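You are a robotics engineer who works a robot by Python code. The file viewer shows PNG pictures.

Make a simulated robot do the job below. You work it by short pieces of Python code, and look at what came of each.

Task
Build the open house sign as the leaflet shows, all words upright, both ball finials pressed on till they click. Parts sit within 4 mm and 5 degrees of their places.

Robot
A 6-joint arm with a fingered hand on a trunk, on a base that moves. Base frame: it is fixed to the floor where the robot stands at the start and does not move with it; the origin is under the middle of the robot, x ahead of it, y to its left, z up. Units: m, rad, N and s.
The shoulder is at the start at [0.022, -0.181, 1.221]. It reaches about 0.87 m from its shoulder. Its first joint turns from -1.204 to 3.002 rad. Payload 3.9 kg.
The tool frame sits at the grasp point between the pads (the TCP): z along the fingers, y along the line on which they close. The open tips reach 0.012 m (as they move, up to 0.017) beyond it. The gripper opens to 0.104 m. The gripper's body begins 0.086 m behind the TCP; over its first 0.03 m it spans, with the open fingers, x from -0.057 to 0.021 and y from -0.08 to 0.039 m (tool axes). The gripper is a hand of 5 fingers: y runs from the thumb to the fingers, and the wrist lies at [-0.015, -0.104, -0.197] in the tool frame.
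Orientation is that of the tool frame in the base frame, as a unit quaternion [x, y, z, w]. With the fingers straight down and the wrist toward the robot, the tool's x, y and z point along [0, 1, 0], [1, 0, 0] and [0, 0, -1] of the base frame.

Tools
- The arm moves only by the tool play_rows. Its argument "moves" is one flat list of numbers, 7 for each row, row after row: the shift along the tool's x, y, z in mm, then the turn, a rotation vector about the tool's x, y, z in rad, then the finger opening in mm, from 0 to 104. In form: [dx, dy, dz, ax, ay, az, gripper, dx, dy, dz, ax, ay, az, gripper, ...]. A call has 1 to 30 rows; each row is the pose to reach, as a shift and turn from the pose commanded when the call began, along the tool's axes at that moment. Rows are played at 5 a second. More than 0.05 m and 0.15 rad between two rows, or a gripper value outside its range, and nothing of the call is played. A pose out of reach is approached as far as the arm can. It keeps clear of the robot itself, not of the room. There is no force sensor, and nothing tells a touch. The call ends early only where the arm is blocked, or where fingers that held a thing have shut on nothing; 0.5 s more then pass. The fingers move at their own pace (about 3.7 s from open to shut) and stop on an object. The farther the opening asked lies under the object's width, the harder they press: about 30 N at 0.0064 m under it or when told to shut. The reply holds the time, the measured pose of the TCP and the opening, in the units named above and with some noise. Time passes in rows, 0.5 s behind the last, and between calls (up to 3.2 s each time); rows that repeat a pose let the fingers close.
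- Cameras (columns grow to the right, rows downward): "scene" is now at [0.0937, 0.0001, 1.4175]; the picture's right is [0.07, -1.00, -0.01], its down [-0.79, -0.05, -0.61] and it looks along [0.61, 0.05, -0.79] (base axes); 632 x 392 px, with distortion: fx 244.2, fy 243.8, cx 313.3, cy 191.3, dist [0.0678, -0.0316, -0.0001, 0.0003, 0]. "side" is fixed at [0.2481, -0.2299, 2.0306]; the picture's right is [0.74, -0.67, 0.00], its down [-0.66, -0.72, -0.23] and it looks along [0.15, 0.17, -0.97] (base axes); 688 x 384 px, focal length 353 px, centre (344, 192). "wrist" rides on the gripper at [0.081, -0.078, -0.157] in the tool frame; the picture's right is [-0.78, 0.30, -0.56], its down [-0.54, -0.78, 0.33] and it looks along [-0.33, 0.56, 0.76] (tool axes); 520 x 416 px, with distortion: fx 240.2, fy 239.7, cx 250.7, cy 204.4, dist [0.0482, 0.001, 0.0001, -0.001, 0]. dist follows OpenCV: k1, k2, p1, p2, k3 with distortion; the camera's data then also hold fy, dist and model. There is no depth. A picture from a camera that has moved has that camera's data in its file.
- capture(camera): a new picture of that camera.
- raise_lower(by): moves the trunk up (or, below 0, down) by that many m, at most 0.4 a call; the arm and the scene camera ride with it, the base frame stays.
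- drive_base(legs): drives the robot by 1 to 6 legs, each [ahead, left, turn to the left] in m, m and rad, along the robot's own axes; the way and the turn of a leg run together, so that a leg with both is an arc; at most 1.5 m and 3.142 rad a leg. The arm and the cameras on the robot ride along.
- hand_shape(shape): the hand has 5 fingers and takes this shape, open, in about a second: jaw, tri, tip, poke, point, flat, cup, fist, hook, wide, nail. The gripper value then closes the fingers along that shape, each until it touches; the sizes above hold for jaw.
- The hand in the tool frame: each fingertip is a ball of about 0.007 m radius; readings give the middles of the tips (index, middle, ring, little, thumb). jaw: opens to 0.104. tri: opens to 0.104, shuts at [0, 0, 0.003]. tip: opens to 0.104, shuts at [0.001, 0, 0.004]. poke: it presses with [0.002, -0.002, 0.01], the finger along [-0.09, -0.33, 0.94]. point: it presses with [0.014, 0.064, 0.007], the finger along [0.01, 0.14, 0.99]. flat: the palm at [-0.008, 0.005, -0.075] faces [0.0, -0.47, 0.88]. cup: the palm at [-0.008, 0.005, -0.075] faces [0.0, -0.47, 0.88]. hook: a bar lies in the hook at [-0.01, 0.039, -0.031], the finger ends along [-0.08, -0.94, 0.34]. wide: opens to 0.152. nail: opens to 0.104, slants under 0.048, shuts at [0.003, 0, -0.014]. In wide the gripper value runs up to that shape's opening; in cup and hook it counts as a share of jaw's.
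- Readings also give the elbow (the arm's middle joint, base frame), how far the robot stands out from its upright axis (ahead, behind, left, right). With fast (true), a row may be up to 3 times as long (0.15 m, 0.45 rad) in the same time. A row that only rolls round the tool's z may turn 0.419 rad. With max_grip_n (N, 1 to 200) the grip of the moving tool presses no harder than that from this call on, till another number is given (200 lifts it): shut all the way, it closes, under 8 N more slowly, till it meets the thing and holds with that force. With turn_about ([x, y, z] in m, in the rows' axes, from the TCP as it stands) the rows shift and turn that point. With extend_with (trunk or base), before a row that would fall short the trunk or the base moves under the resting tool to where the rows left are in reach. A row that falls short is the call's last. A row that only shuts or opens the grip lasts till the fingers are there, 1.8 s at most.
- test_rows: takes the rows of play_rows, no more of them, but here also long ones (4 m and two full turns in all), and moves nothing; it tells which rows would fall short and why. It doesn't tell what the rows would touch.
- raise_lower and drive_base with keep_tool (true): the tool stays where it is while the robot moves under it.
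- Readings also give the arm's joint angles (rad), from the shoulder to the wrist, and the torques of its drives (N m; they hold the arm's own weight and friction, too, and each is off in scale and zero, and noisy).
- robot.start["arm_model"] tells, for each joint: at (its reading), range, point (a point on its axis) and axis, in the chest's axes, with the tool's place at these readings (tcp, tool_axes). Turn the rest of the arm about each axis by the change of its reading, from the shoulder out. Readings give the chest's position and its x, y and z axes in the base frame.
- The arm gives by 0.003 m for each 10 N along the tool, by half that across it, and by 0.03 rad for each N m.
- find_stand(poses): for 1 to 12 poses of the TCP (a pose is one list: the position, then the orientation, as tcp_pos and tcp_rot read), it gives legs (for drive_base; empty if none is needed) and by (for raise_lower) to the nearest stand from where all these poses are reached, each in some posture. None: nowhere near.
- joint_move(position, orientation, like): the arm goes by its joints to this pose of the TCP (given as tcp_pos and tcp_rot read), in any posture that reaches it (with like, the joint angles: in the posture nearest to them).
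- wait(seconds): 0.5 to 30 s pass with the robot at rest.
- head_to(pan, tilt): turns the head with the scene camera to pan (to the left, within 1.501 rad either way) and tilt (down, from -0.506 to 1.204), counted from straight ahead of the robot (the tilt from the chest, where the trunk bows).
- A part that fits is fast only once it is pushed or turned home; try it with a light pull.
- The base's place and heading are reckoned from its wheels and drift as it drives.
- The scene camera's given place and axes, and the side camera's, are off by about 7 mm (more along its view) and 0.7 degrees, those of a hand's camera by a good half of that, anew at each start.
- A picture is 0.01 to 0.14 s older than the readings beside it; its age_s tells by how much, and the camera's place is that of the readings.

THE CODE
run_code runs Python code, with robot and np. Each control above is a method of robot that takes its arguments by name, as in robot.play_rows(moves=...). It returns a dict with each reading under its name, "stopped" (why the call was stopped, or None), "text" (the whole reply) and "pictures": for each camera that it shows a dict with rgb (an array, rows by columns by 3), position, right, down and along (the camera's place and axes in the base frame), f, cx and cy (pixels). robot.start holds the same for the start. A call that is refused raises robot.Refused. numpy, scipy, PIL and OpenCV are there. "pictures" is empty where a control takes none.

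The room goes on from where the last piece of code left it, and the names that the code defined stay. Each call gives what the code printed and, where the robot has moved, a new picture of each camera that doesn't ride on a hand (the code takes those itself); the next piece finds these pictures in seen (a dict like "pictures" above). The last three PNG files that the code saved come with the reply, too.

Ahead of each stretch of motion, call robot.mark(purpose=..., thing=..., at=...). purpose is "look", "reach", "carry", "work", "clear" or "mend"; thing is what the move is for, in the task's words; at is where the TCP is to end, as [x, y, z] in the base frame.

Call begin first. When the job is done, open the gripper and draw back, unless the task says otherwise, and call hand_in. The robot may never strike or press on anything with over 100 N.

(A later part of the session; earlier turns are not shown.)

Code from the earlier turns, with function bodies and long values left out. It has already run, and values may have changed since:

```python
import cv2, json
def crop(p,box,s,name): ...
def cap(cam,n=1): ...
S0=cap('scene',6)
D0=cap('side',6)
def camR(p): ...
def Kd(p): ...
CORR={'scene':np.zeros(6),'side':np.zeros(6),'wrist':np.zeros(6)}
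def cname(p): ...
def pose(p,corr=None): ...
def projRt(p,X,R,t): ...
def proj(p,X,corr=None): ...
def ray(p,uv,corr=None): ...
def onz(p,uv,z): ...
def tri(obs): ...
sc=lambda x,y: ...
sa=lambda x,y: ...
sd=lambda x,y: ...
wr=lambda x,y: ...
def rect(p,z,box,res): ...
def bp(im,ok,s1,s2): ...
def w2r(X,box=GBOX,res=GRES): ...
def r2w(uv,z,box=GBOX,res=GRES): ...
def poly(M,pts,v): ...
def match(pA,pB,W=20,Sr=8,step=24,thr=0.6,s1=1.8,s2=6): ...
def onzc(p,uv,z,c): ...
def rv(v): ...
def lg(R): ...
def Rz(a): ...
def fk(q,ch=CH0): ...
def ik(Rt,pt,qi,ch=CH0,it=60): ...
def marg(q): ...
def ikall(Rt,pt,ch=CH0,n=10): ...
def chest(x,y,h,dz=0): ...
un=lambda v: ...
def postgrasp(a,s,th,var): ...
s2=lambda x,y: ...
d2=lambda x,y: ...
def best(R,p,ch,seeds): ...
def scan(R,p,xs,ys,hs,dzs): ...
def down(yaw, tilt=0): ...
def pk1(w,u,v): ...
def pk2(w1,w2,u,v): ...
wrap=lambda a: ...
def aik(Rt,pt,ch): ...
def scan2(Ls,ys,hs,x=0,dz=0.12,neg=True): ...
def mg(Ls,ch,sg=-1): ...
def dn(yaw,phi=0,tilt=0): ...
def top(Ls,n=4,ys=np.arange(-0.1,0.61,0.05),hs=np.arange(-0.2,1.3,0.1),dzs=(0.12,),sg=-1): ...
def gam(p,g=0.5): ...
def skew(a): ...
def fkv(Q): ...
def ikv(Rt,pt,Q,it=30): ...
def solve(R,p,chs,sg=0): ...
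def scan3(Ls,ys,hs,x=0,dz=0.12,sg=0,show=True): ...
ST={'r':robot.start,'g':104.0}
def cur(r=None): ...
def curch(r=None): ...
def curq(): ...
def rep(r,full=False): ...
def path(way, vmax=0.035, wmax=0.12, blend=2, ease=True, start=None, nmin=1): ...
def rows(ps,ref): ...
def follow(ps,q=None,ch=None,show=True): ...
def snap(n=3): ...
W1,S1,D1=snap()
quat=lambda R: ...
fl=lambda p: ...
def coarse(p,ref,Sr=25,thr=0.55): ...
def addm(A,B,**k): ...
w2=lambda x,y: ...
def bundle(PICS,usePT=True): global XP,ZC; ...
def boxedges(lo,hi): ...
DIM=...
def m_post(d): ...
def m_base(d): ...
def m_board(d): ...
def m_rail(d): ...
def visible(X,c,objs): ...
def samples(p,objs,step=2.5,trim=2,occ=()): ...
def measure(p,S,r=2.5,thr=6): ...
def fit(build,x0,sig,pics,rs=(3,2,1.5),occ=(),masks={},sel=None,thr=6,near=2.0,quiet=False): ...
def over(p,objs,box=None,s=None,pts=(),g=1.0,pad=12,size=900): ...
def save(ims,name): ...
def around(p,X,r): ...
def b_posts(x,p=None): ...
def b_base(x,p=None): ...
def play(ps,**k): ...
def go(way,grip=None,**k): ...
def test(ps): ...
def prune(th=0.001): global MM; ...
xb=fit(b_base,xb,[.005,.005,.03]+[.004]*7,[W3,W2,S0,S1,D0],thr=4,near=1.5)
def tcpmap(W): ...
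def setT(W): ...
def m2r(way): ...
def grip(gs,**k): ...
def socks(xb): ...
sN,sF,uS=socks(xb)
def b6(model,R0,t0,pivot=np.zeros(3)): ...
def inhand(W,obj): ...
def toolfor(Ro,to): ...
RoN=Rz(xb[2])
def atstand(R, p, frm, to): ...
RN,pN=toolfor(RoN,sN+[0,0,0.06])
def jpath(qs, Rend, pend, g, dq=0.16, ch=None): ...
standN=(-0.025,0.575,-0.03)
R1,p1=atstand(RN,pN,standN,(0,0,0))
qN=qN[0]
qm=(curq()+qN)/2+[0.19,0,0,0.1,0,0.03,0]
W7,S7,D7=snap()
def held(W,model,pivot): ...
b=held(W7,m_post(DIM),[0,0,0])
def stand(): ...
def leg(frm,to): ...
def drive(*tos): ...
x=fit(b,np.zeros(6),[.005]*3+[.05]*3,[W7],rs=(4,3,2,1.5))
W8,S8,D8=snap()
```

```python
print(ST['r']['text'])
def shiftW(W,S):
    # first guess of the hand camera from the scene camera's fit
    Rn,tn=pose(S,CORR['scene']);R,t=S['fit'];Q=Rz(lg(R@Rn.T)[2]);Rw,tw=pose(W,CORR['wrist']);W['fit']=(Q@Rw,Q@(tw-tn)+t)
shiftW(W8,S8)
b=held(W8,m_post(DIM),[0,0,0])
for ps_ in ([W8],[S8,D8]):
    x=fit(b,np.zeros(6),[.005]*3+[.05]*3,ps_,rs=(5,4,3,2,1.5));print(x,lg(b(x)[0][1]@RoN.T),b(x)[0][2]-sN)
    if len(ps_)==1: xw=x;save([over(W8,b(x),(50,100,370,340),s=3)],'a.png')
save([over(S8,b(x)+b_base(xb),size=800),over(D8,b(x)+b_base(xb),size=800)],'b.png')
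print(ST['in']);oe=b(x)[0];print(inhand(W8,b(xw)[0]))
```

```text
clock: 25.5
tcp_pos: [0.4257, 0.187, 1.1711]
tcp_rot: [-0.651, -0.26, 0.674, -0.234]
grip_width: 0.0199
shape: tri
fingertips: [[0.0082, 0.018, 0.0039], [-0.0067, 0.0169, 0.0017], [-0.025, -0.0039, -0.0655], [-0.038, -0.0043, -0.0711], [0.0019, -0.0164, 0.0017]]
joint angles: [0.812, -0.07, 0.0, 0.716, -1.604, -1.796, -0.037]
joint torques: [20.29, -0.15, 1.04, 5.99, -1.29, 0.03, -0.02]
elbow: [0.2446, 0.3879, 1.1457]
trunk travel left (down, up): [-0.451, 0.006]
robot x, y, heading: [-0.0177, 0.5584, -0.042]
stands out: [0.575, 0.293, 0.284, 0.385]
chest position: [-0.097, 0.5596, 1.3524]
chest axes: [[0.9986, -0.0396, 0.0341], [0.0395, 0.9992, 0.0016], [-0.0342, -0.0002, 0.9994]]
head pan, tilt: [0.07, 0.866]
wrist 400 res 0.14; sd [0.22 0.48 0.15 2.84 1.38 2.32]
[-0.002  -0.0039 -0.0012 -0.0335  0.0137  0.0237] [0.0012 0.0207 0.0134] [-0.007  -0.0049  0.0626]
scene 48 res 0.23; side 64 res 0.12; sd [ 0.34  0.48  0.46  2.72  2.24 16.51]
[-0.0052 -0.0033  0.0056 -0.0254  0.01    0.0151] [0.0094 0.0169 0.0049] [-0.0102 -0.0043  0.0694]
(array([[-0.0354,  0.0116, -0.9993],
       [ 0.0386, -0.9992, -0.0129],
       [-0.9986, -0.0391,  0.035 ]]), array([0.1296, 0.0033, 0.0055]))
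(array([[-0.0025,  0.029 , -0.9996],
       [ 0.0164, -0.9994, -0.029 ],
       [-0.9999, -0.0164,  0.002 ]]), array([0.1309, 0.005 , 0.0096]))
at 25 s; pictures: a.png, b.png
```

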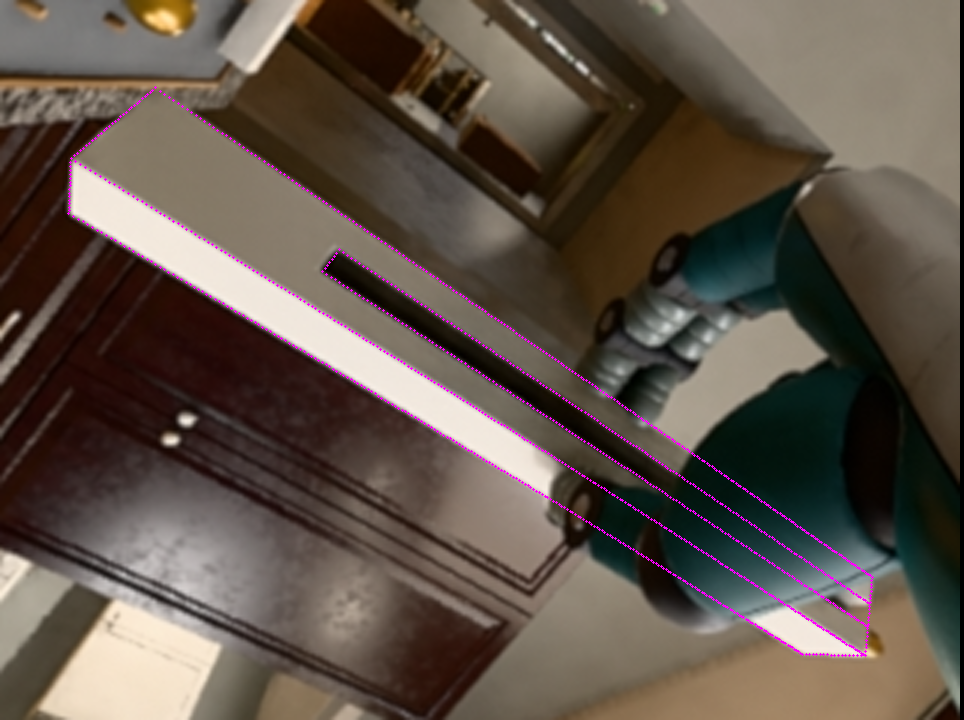

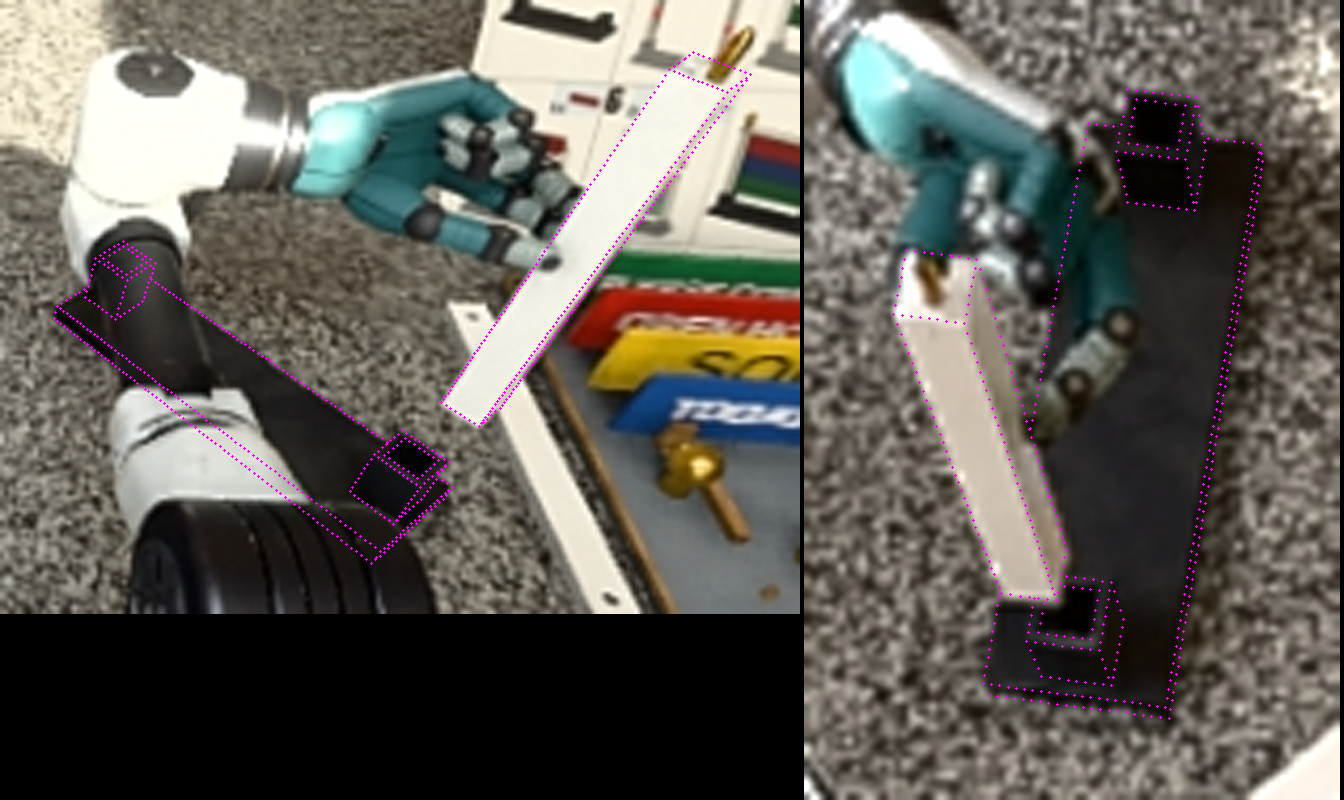

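```python
def objmove(obj,Ro,to,g=None):
    # command pose that takes the held thing from its measured place (map) to Ro,to
    Rc,pc=ST['cmd'];Ri,ti=ST['in'];Q=ST['Q']
    dR=Q@(Ro@obj[1].T)@Q.T;ob=pc+Rc@ti;Rn=dR@Rc
    return Rn,ob+Q@(np.array(to)-obj[2])-Rn@ti,ST['g'] if g is None else g
def setQ(S): ST['Q']=Rz(-lg(S['fit'][0]@pose(S,CORR['scene'])[0].T)[2])
setQ(S8)
oe=(oe[0],rv([0.005,0.019,0.012])@RoN,oe[2])
w=objmove(oe,RoN,sN+[0,0,0.014]);ps=path([w],start=ST['cmd'],vmax=0.014)
test(ps+[(w[0],w[1]-[0,0,d],0) for d in (0.02,0.04,0.064)])
follow(ps+[(w[0],w[1]-[0,0,d],0) for d in (0.02,0.04,0.064)],show=False)
play(ps);print(ST['r']['chest position'])
W9,S9,D9=snap();D9['fit']=D0['fit']
coarse(S9,D0,30);coarse(S9,S0,8);shiftW(W9,S9)
b=held(W9,m_post(DIM),[0,0,0])
for ps_ in ([W9],[S9,D9]):
    x=fit(b,np.zeros(6),[.005]*3+[.05]*3,ps_,rs=(5,4,3,2,1.5));print(x,lg(b(x)[0][1]@RoN.T),b(x)[0][2]-sN)
    if len(ps_)==1: xw=x;save([over(W9,b(x)+b_base(xb),(0,0,300,300),s=3.5,g=0.6)],'a.png')
save([over(S9,b(x)+b_base(xb),size=800),over(D9,b(x)+b_base(xb),size=800)],'b.png')
```

```text
every row is in reach
fingertips at the last pose, as now bent (base frame): [[0.444, 0.176, 1.04], [0.446, 0.177, 1.054], [0.485, 0.236, 1.073], [0.489, 0.24, 1.085], [0.425, 0.202, 1.047]]
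rows 9 max err 0.1031 min margin 0.00 max dq 0.25 [ 1.11 -0.07  0.    0.03 -1.42 -1.76  0.68]
t 27.9 stop None tcp [0.4351, 0.1911, 1.113] w 0.0202 q [0.883, -0.079, 0.0, 0.396, -1.538, -1.812, 0.241] tq [19.97, -1.08, 1.01, 6.1, -1.34, -0.29, -0.06] base [-0.0177, 0.5584, -0.042]
  off mm [-2.5  1.8  0.8] mrad [11. -4. 17.]
[-0.0966, 0.5591, 1.3525]
scene 180 [-0.0047  0.0119  0.001  -0.0004 -0.0063 -0.0064] 0.03969254227142471
scene 215 [-0.     -0.     -0.0003  0.0002  0.     -0.0001] 0.04090158389691112
wrist 405 res 0.13; sd [0.22 0.51 0.16 3.02 1.39 2.31]
[ 0.0021 -0.0042  0.0007 -0.0333 -0.0139  0.0033] [-0.0307 -0.0127  0.0125] [ 0.0078 -0.0043  0.0051]
scene 42 res 0.16; side 59 res 0.12; sd [ 0.39  0.55  0.77  3.21  2.64 19.22]
[-0.0007 -0.0034  0.0077 -0.025  -0.0174 -0.01  ] [-0.0224 -0.0162 -0.0008] [ 0.005  -0.0035  0.0121]
at 28 s; pictures: scene, side, a.png, b.png
```

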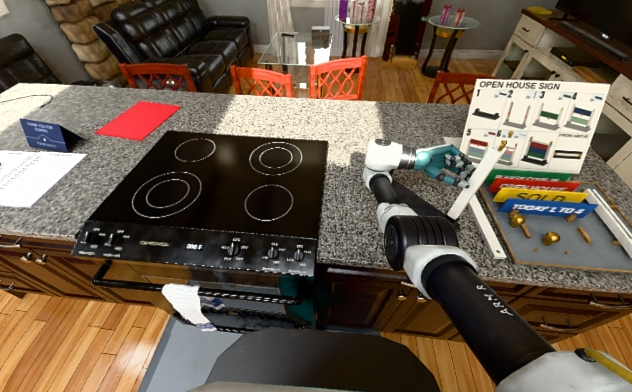

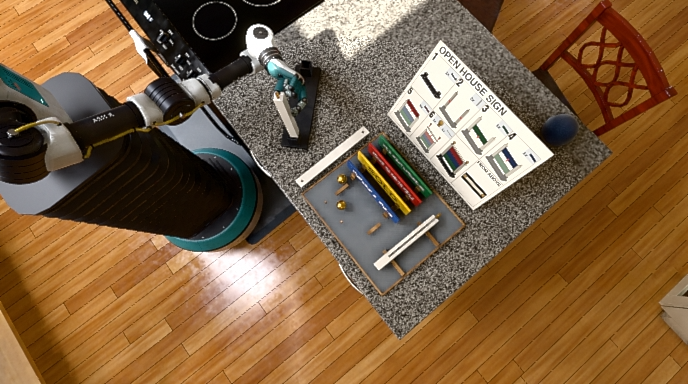

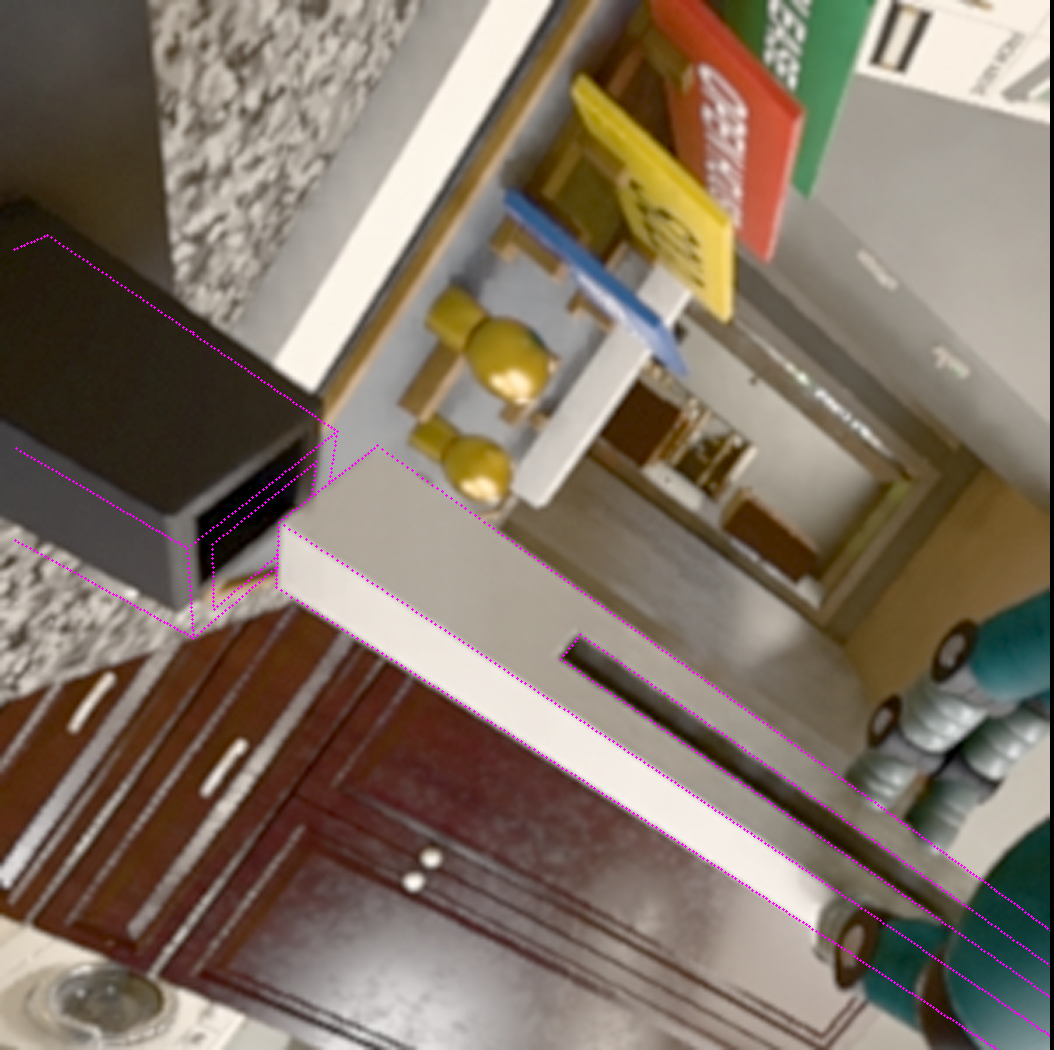

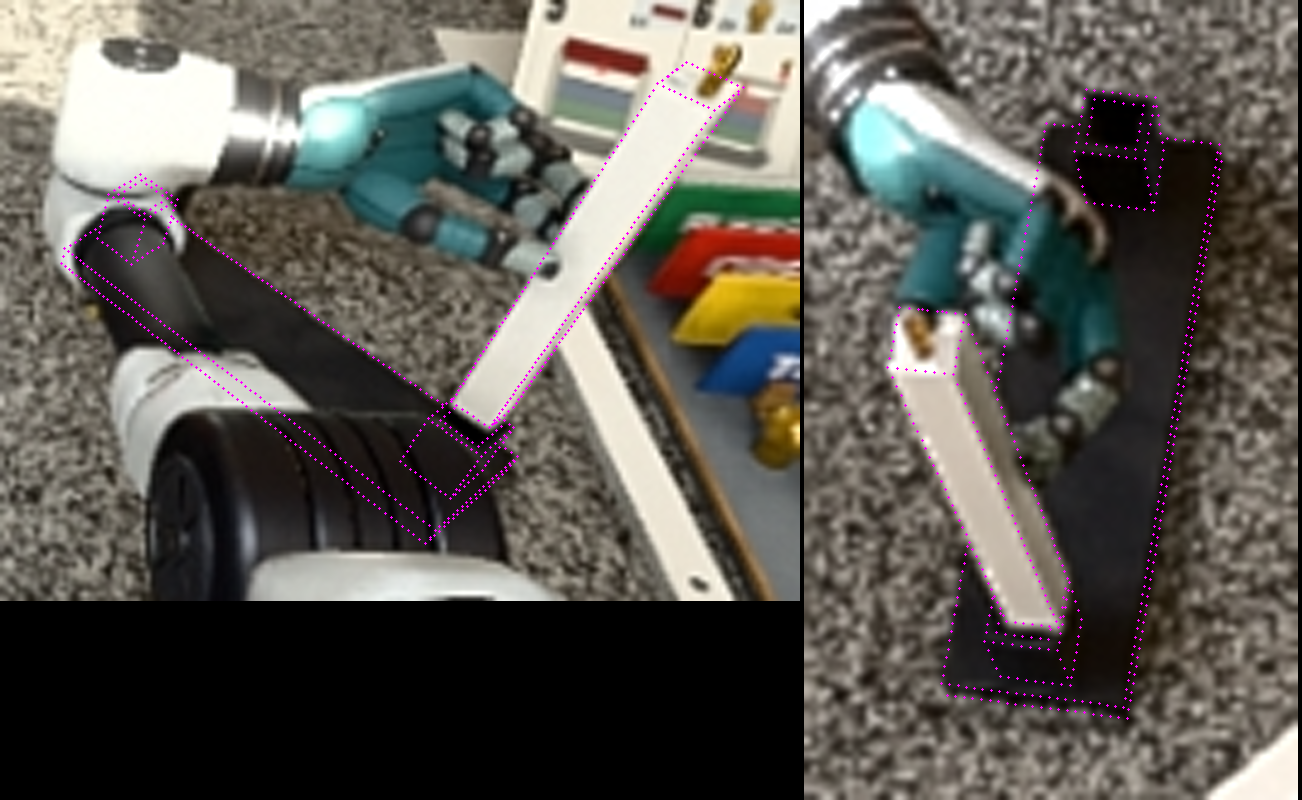

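```python
def handmask(W):
    hsv=cv2.cvtColor(cv2.GaussianBlur(W['rgb'],(0,0),0.8),cv2.COLOR_RGB2HSV)
    m=((hsv[...,0]>75)&(hsv[...,0]<100)&(hsv[...,1]>110)).astype(np.uint8);m[:150]=0;m[:,:200]=0
    cv2.fillPoly(m,[(np.array([(790,400),(870,385),(1300,640),(1300,1040),(1060,1040),(1060,985),(920,840),(870,720),(720,790),(660,770),(660,700),(720,600),(830,560),(775,490)])/2.5).astype(np.int32)],1)
    R,t=tcpmap(W)
    for i,r in ((0,11),(1,10),(4,15)):
        for dz in (0,0.012):
            u=proj(W,t+R@(np.array(W['st']['fingertips'][i])-[0,0,dz]))[0];cv2.circle(m,(int(u[0]),int(u[1])),r,1,-1)
    return cv2.dilate(m,np.ones((5,5),np.uint8))
def joint(W,others,bh,fixed,nx=0,x0=(),sx=(),rs=(8,5,3,2,1.5),sc=(.008,.004),sh=(.005,.05),thr=4):
    # x: held thing (6), hand camera (6), extras
    Rw,tw=pose(W);piv=tcpmap(W)[1]
    def b(x,p):
        o=bh(x[:6]);Q=rv(x[9:12])
        if p is W: return o+[(m,Q.T@R,Q.T@(t-piv-x[6:9])+piv) for m,R,t in fixed(x[12:])]
        return [(m,Q@R,Q@(t-piv)+piv+x[6:9]) for m,R,t in o]+fixed(x[12:])
    x=fit(b,np.r_[np.zeros(12),x0],[sh[0]]*3+[sh[1]]*3+[sc[0]]*3+[sc[1]]*3+list(sx),[W]+others,rs=rs,masks={id(W):handmask(W),**MASKS},thr=thr)
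    Q=rv(x[9:12]);W['fit']=(Q@Rw,Q@(tw-piv)+piv+x[6:9]);print(x);return b(x,None),x
MASKS={}
m=np.zeros((392,632),np.uint8);m[217:,380:458]=1;m[130:230,355:425]=1;MASKS[id(S9)]=m
inhand(W9,b(xw)[0]);print(ST['in'])
W9['fit']=(W9['fit'][0],W9['fit'][1]+[-0.0028,0.0008,0.007])
def fx(e): 
    y=xb.copy();y[7:9]=e;return b_base(y)
o,x=joint(W9,[S9,D9],held(W9,m_post(DIM),[0,0,0]),fx,x0=xb[7:9],sx=[.002,.002],rs=(5,3,2,1.5))
print(lg(o[0][1]@RoN.T),o[0][2]-sN,inhand(W9,o[0]),ST['r']['fingertips'])
save([over(W9,o,(0,40,180,220),s=6,g=0.6)],'a.png')
```

```text
(array([[ 0.0085,  0.0634, -0.998 ],
       [ 0.0136, -0.9979, -0.0633],
       [-0.9999, -0.013 , -0.0093]]), array([0.13  , 0.0095, 0.0107]))
wrist 440 res 0.13; scene 53 res 0.16; side 99 res 0.23; sd [0.17 0.4  0.14 2.34 1.09 2.35 0.17 0.27 0.18 2.44 1.39 2.02 0.11 0.28]
[ 0.0002  0.0005  0.0001  0.003  -0.001   0.0009 -0.0004 -0.001  -0.0024 -0.0016 -0.0005 -0.0055  0.034   0.0271]
[-0.0293 -0.0142  0.0079] [ 0.0048 -0.0041  0.0099] (array([[ 0.0058,  0.0618, -0.9981],
       [ 0.0126, -0.998 , -0.0617],
       [-0.9999, -0.0122, -0.0065]]), array([0.1299, 0.0092, 0.0102])) [[0.009, 0.018, 0.0043], [-0.0085, 0.0168, 0.0018], [-0.025, -0.0039, -0.0655], [-0.038, -0.0043, -0.0711], [0.0017, -0.0152, 0.0026]]
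at 28 s; pictures: a.png
```

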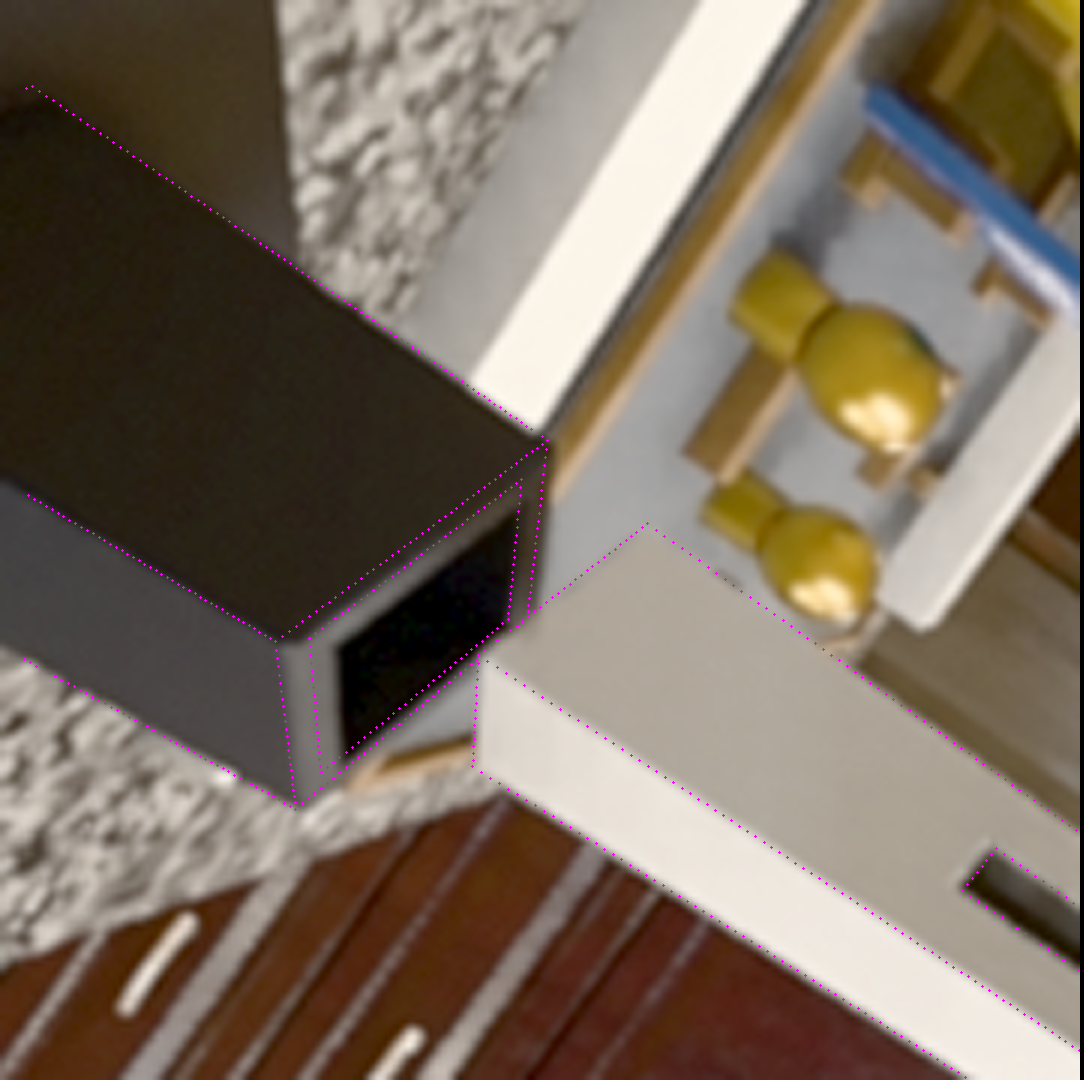

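```python
rep(robot.raise_lower(by=-0.06,keep_tool=True));print(ST['r']['chest position'],ST['r']['chest axes'][0],ST['r']['elbow'])
print((cur()[1]-ST['cmd'][1])*1000,lg(cur()[0]@ST['cmd'][0].T)*1000)
def carryW(W,Wp):
    # first guess of the hand camera from the last fitted picture at this stand
    Rn,tn=pose(Wp,CORR['wrist']);R,t=Wp['fit'];Q=R@Rn.T;Rw,tw=pose(W,CORR['wrist']);W['fit']=(Q@Rw,Q@(tw-tn)+t)
xb[7:9]=[0.034,0.0246]
def lookpost(Wp,sock,Ro,box=(0,40,180,220),init=np.zeros(3)):
    W,S,D=snap();D['fit']=D0['fit'];coarse(S,D0,30);coarse(S,S0,8);carryW(W,Wp);setQ(S)
    W['fit']=(W['fit'][0],W['fit'][1]+init)
    b=held(W,m_post(DIM),[0,0,0.13]);x=fit(b,np.zeros(6),[.002]*3+[.05]*3,[W],rs=(8,5,3,2,1.5),masks={id(W):handmask(W)},occ=b_base(xb),quiet=True);inhand(W,b(x)[0])
    o,x=joint(W,[S,D],held(W,m_post(DIM),[0,0,0]),lambda e:b_base(xb),rs=(5,3,2,1.5))
    Ri,ti=inhand(W,o[0]);Rb=Rz(xb[2])
    print('post tilt (u,n,z) mrad',(Rb.T@lg(o[0][1]@Ro.T)*1000).round(1),'foot mm',(Rb.T@(o[0][2]-sock)*1000).round(2),'in hand',Ri[:,2],ti)
    save([over(W,o,box,size=900,g=0.6),over(S,o,around(S,sock+[0,0,.1],60),size=450),over(D,o,around(D,sock+[0,0,.1],40),size=450)],'a.png')
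    return W,S,D,o[0]
W10,S10,D10,ob=lookpost(W9,sN,RoN,init=np.array([0,0,-0.001]))
```

```text
t 29.6 stop None tcp [0.4363, 0.1926, 1.1119] w 0.0199 q [0.862, -0.079, 0.0, 0.648, -1.602, -1.817, 0.012] tq [19.92, -1.18, 0.95, 6.57, -1.3, -0.13, -0.01] base [-0.0177, 0.5584, -0.042]
[-0.0908, 0.5586, 1.2918] [0.999, -0.0396, 0.0213] [0.2581, 0.3875, 1.0935]
[-1.3411  3.3273 -0.324 ] [ 2.2025  0.7181 12.3449]
scene 164 [-0.0049  0.0117  0.0007 -0.0001 -0.0065 -0.0065] 0.034536009556532576
scene 204 [-0.      0.0002 -0.0003  0.0002  0.0003 -0.0001] 0.03697167997120232
wrist 475 res 0.13; scene 173 res 0.27; side 96 res 0.13; sd [0.16 0.33 0.11 1.96 1.02 2.3  0.15 0.2  0.08 1.56 1.   1.96]
[ 0.0006  0.0011  0.0003  0.0066 -0.0032  0.002   0.0006 -0.0003  0.0002 -0.0002  0.0005  0.0019]
post tilt (u,n,z) mrad [ 1.6  2.  -2. ] foot mm [ 2.67 -2.78  7.84] in hand [-0.9996 -0.0259  0.0081] [0.1305 0.0047 0.0088]
at 30 s; pictures: scene, side, a.png
```

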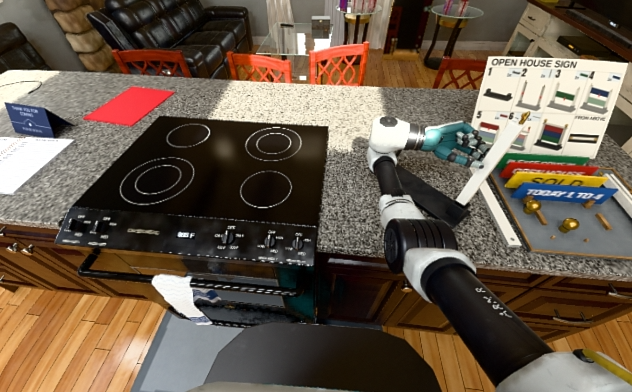

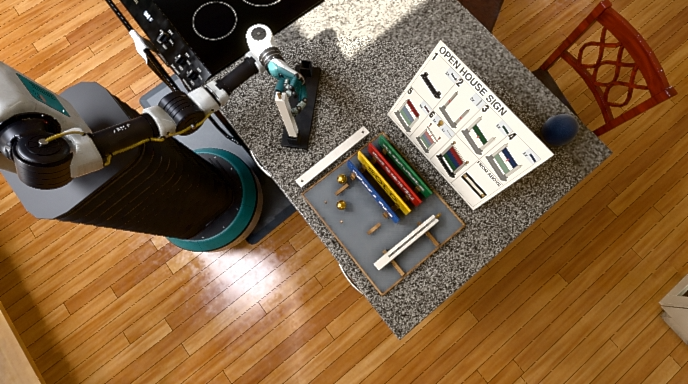

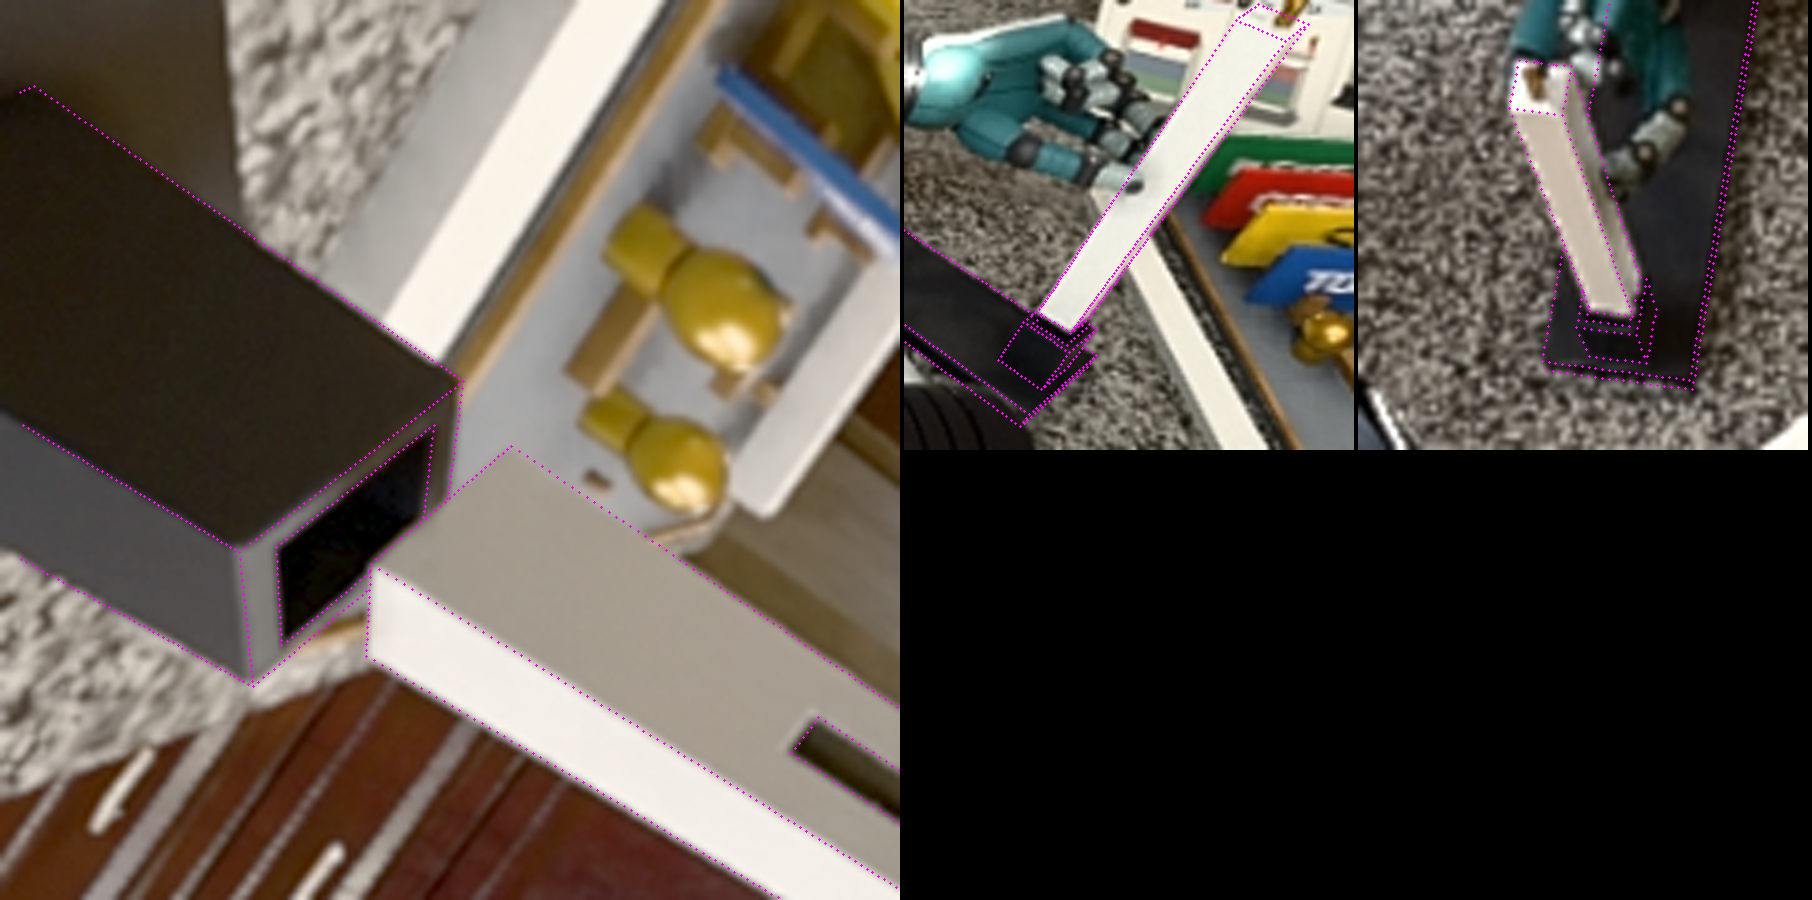

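```python
Wt=cap('wrist',2);Wt['st']=ST['r'];Wt['fit']=W10['fit']
b=held(Wt,m_post(DIM),[0,0,0.13]);x=fit(b,np.zeros(6),[.002]*3+[.05]*3,[Wt],rs=(8,5,3,2,1.5),masks={id(Wt):handmask(Wt)},quiet=True);print('now vs before',x,(b(x)[0][2]-ob[2])*1000)
go([objmove(ob,RoN,sN+[0,0,0.003])],nmin=3)
W11,S11,D11,ob=lookpost(W10,sN,RoN)
```

```text
now vs before [-0.0001 -0.0003 -0.0004 -0.0077  0.004  -0.0016] [-0.657  -1.3249 -0.3579]
t 30.6 stop None tcp [0.4324, 0.1914, 1.1056] w 0.0199 q [0.84, -0.079, 0.0, 0.674, -1.606, -1.817, 0.01] tq [19.73, -1.24, 0.96, 6.51, -1.46, -0.07, -0.08] base [-0.0177, 0.5584, -0.042]
  off mm [-1.1  1.6 -1.8] mrad [2. 0. 9.]
scene 166 [-0.0049  0.0118  0.0008 -0.0003 -0.0064 -0.0064] 0.03440412536003379
scene 207 [-0.      0.0002 -0.0003  0.0002  0.0002 -0.0001] 0.03658481901609889
wrist 467 res 0.13; scene 152 res 0.26; side 97 res 0.14; sd [0.17 0.35 0.11 2.14 1.1  2.29 0.15 0.21 0.07 1.67 1.05 1.8 ]
[ 0.0007  0.0014  0.0004  0.0085 -0.0043  0.0006  0.0004 -0.0006 -0.0004 -0.001   0.0004  0.0003]
post tilt (u,n,z) mrad [ 0.1  0.6 -4.3] foot mm [-0.63  0.43  1.8 ] in hand [-0.9996 -0.0253  0.0096] [0.1305 0.0046 0.0085]
at 31 s; pictures: scene, side, a.png
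```

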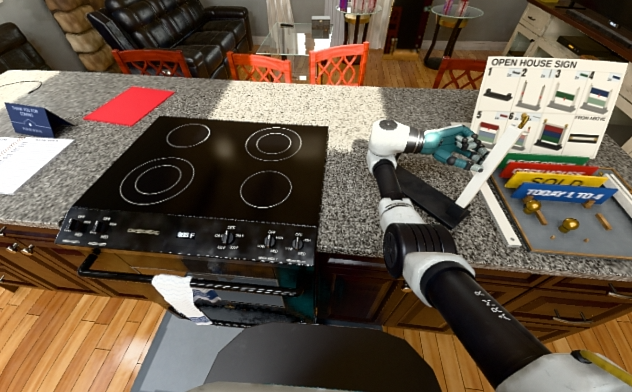

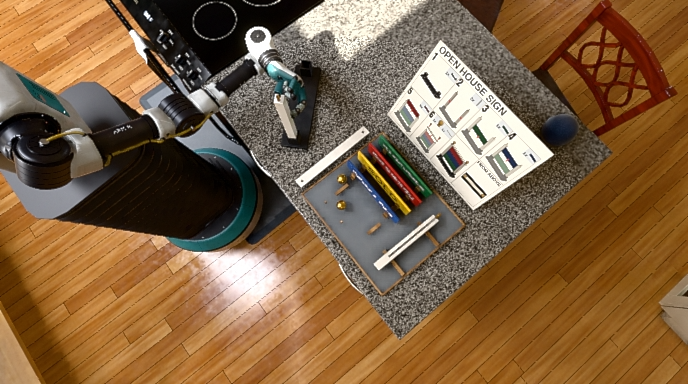

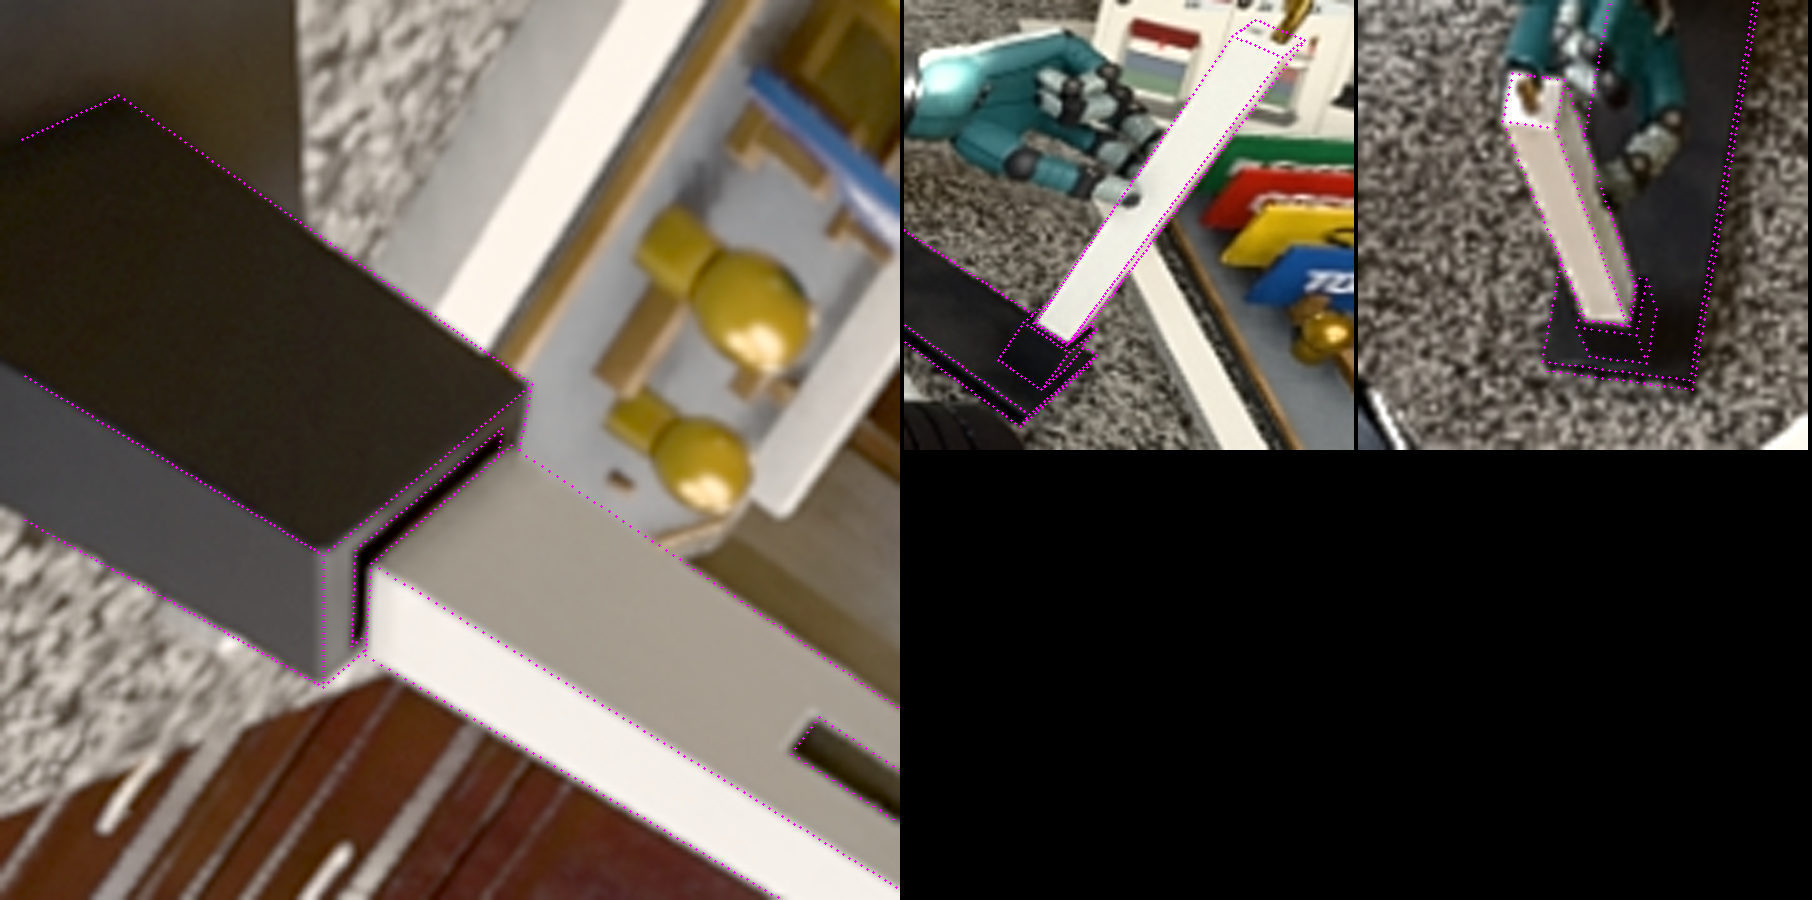

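```python
go([objmove(ob,RoN,sN+[0,0,0.0012]),objmove(ob,RoN,sN+[0,0,-0.004])],vmax=0.0018,blend=0)
W12,S12,D12,ob=lookpost(W11,sN,RoN)
```

```text
t 32.6 stop None tcp [0.4332, 0.1921, 1.1008] w 0.0199 q [0.836, -0.08, 0.0, 0.672, -1.599, -1.81, 0.019] tq [20.11, -1.27, 1.08, 6.31, -1.36, -0.09, -0.08] base [-0.0177, 0.5584, -0.042]
  off mm [-0.9  2.3 -0.8] mrad [ 9. -3. 13.]
scene 166 [-0.0049  0.0119  0.0008 -0.0002 -0.0064 -0.0064] 0.035871719226179266
scene 204 [ 0.      0.0001 -0.0002  0.0001  0.0002 -0.0001] 0.0384998958160665
wrist 448 res 0.12; scene 151 res 0.30; side 97 res 0.25; sd [0.17 0.37 0.3  2.32 1.15 2.35 0.16 0.26 0.08 1.92 1.15 1.74]
[ 0.0004  0.0008  0.0004  0.0062 -0.0029  0.0012 -0.001  -0.0004 -0.0007  0.0007  0.0002 -0.0006]
post tilt (u,n,z) mrad [2.6 2.9 4.4] foot mm [ 0.06  0.2  -2.62] in hand [-0.9997 -0.0258  0.0019] [0.1306 0.0047 0.0096]
at 33 s; pictures: scene, side, a.png
```

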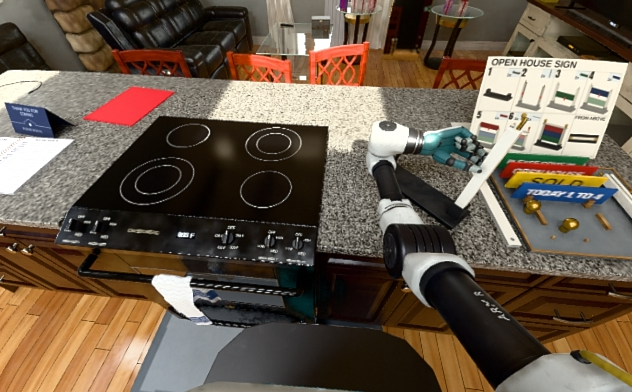

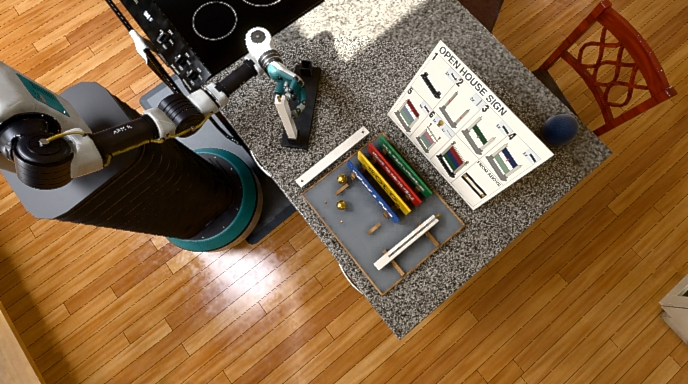

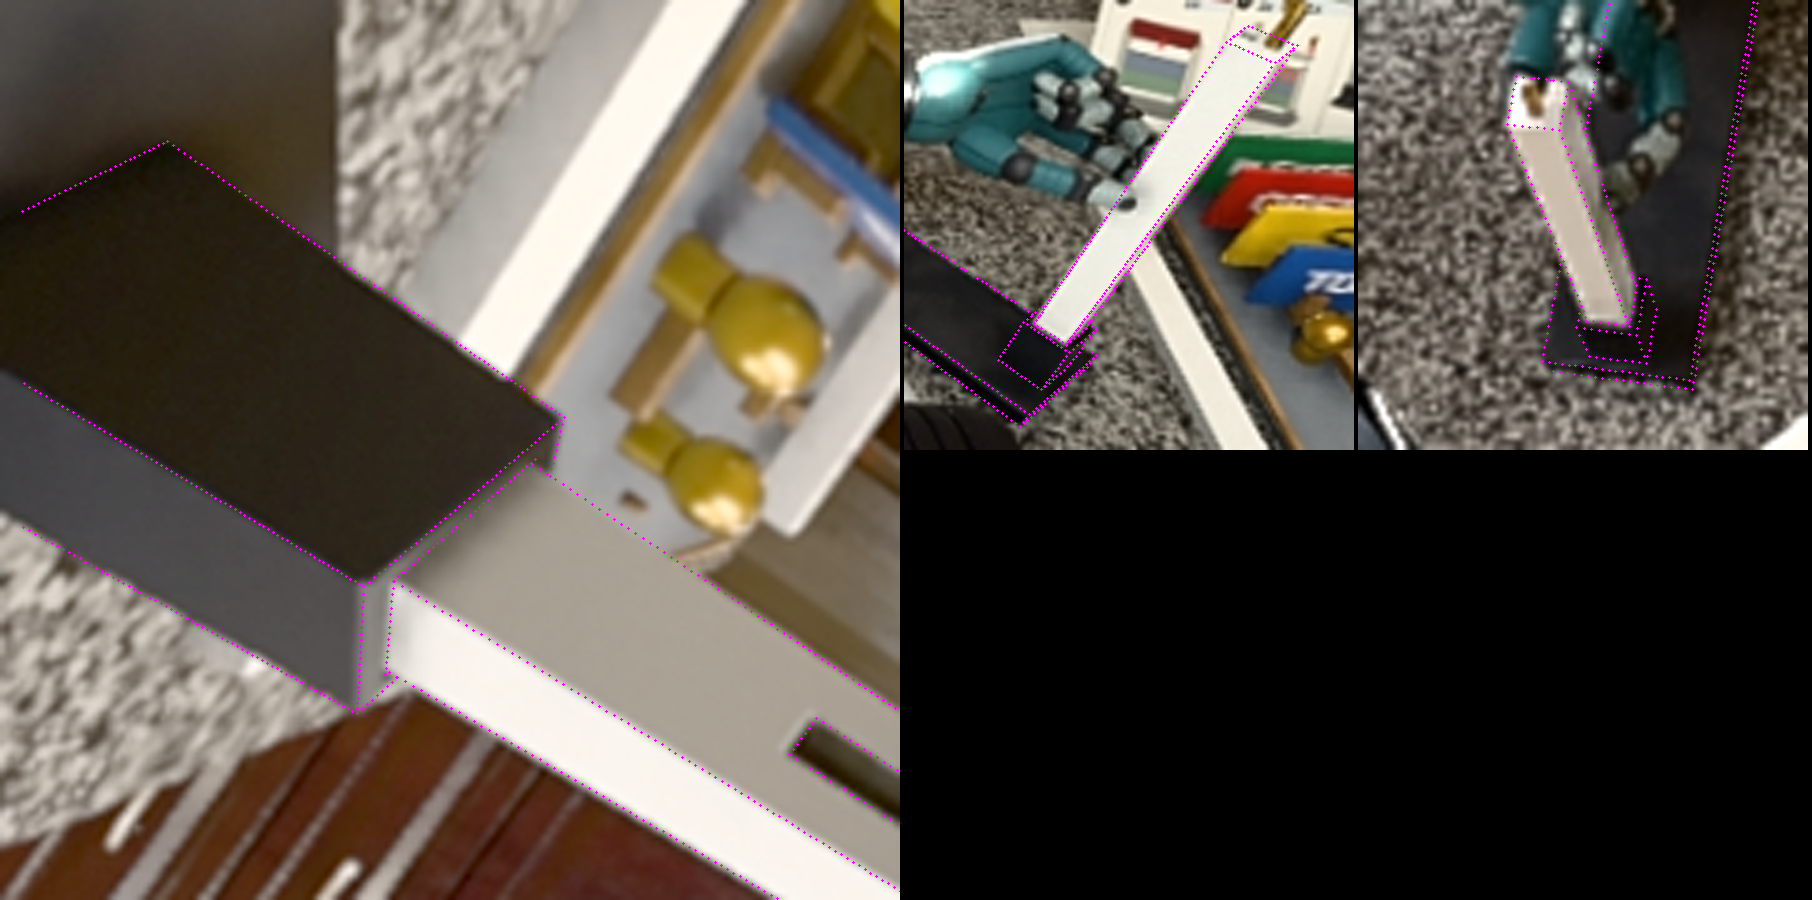

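```python
def rel(d,g=None,dR=np.zeros(3)):
    R,p=ST['cmd'];return (rv(dR)@R,p+np.array(d,float),ST['g'] if g is None else g)
go([rel([0,0,-0.044])],vmax=0.007)
W13,S13,D13,ob=lookpost(W12,sN,RoN,box=(30,70,250,290))
```

```text
t 34.4 stop None tcp [0.4329, 0.1932, 1.0597] w 0.0199 q [0.834, -0.08, 0.0, 0.534, -1.564, -1.812, 0.169] tq [17.86, -1.36, 0.96, 4.93, -0.33, -0.26, 0.09] base [-0.0177, 0.5584, -0.042]
  off mm [-1.2  3.4  2.1] mrad [ 4. -7. 14.]
scene 194 [-0.0048  0.0117  0.0006 -0.0001 -0.0065 -0.0064] 0.042687939705643885
scene 232 [ 0.0001  0.0002 -0.0002  0.      0.0002 -0.0001] 0.04456730372643847
wrist 368 res 0.13; scene 157 res 0.27; side 86 res 0.13; sd [0.24 0.52 0.19 2.71 1.37 2.92 0.16 0.26 0.1  2.09 1.49 1.95]
[ 0.0002  0.0004  0.0001  0.0032 -0.0016  0.0004  0.      0.0007  0.0011  0.0019  0.0002  0.0039]
post tilt (u,n,z) mrad [-2.9  7.7  5. ] foot mm [ -0.7   -0.23 -44.68] in hand [-0.9996 -0.027  -0.0094] [0.1301 0.005  0.0112]
at 34 s; pictures: scene, side, a.png
```

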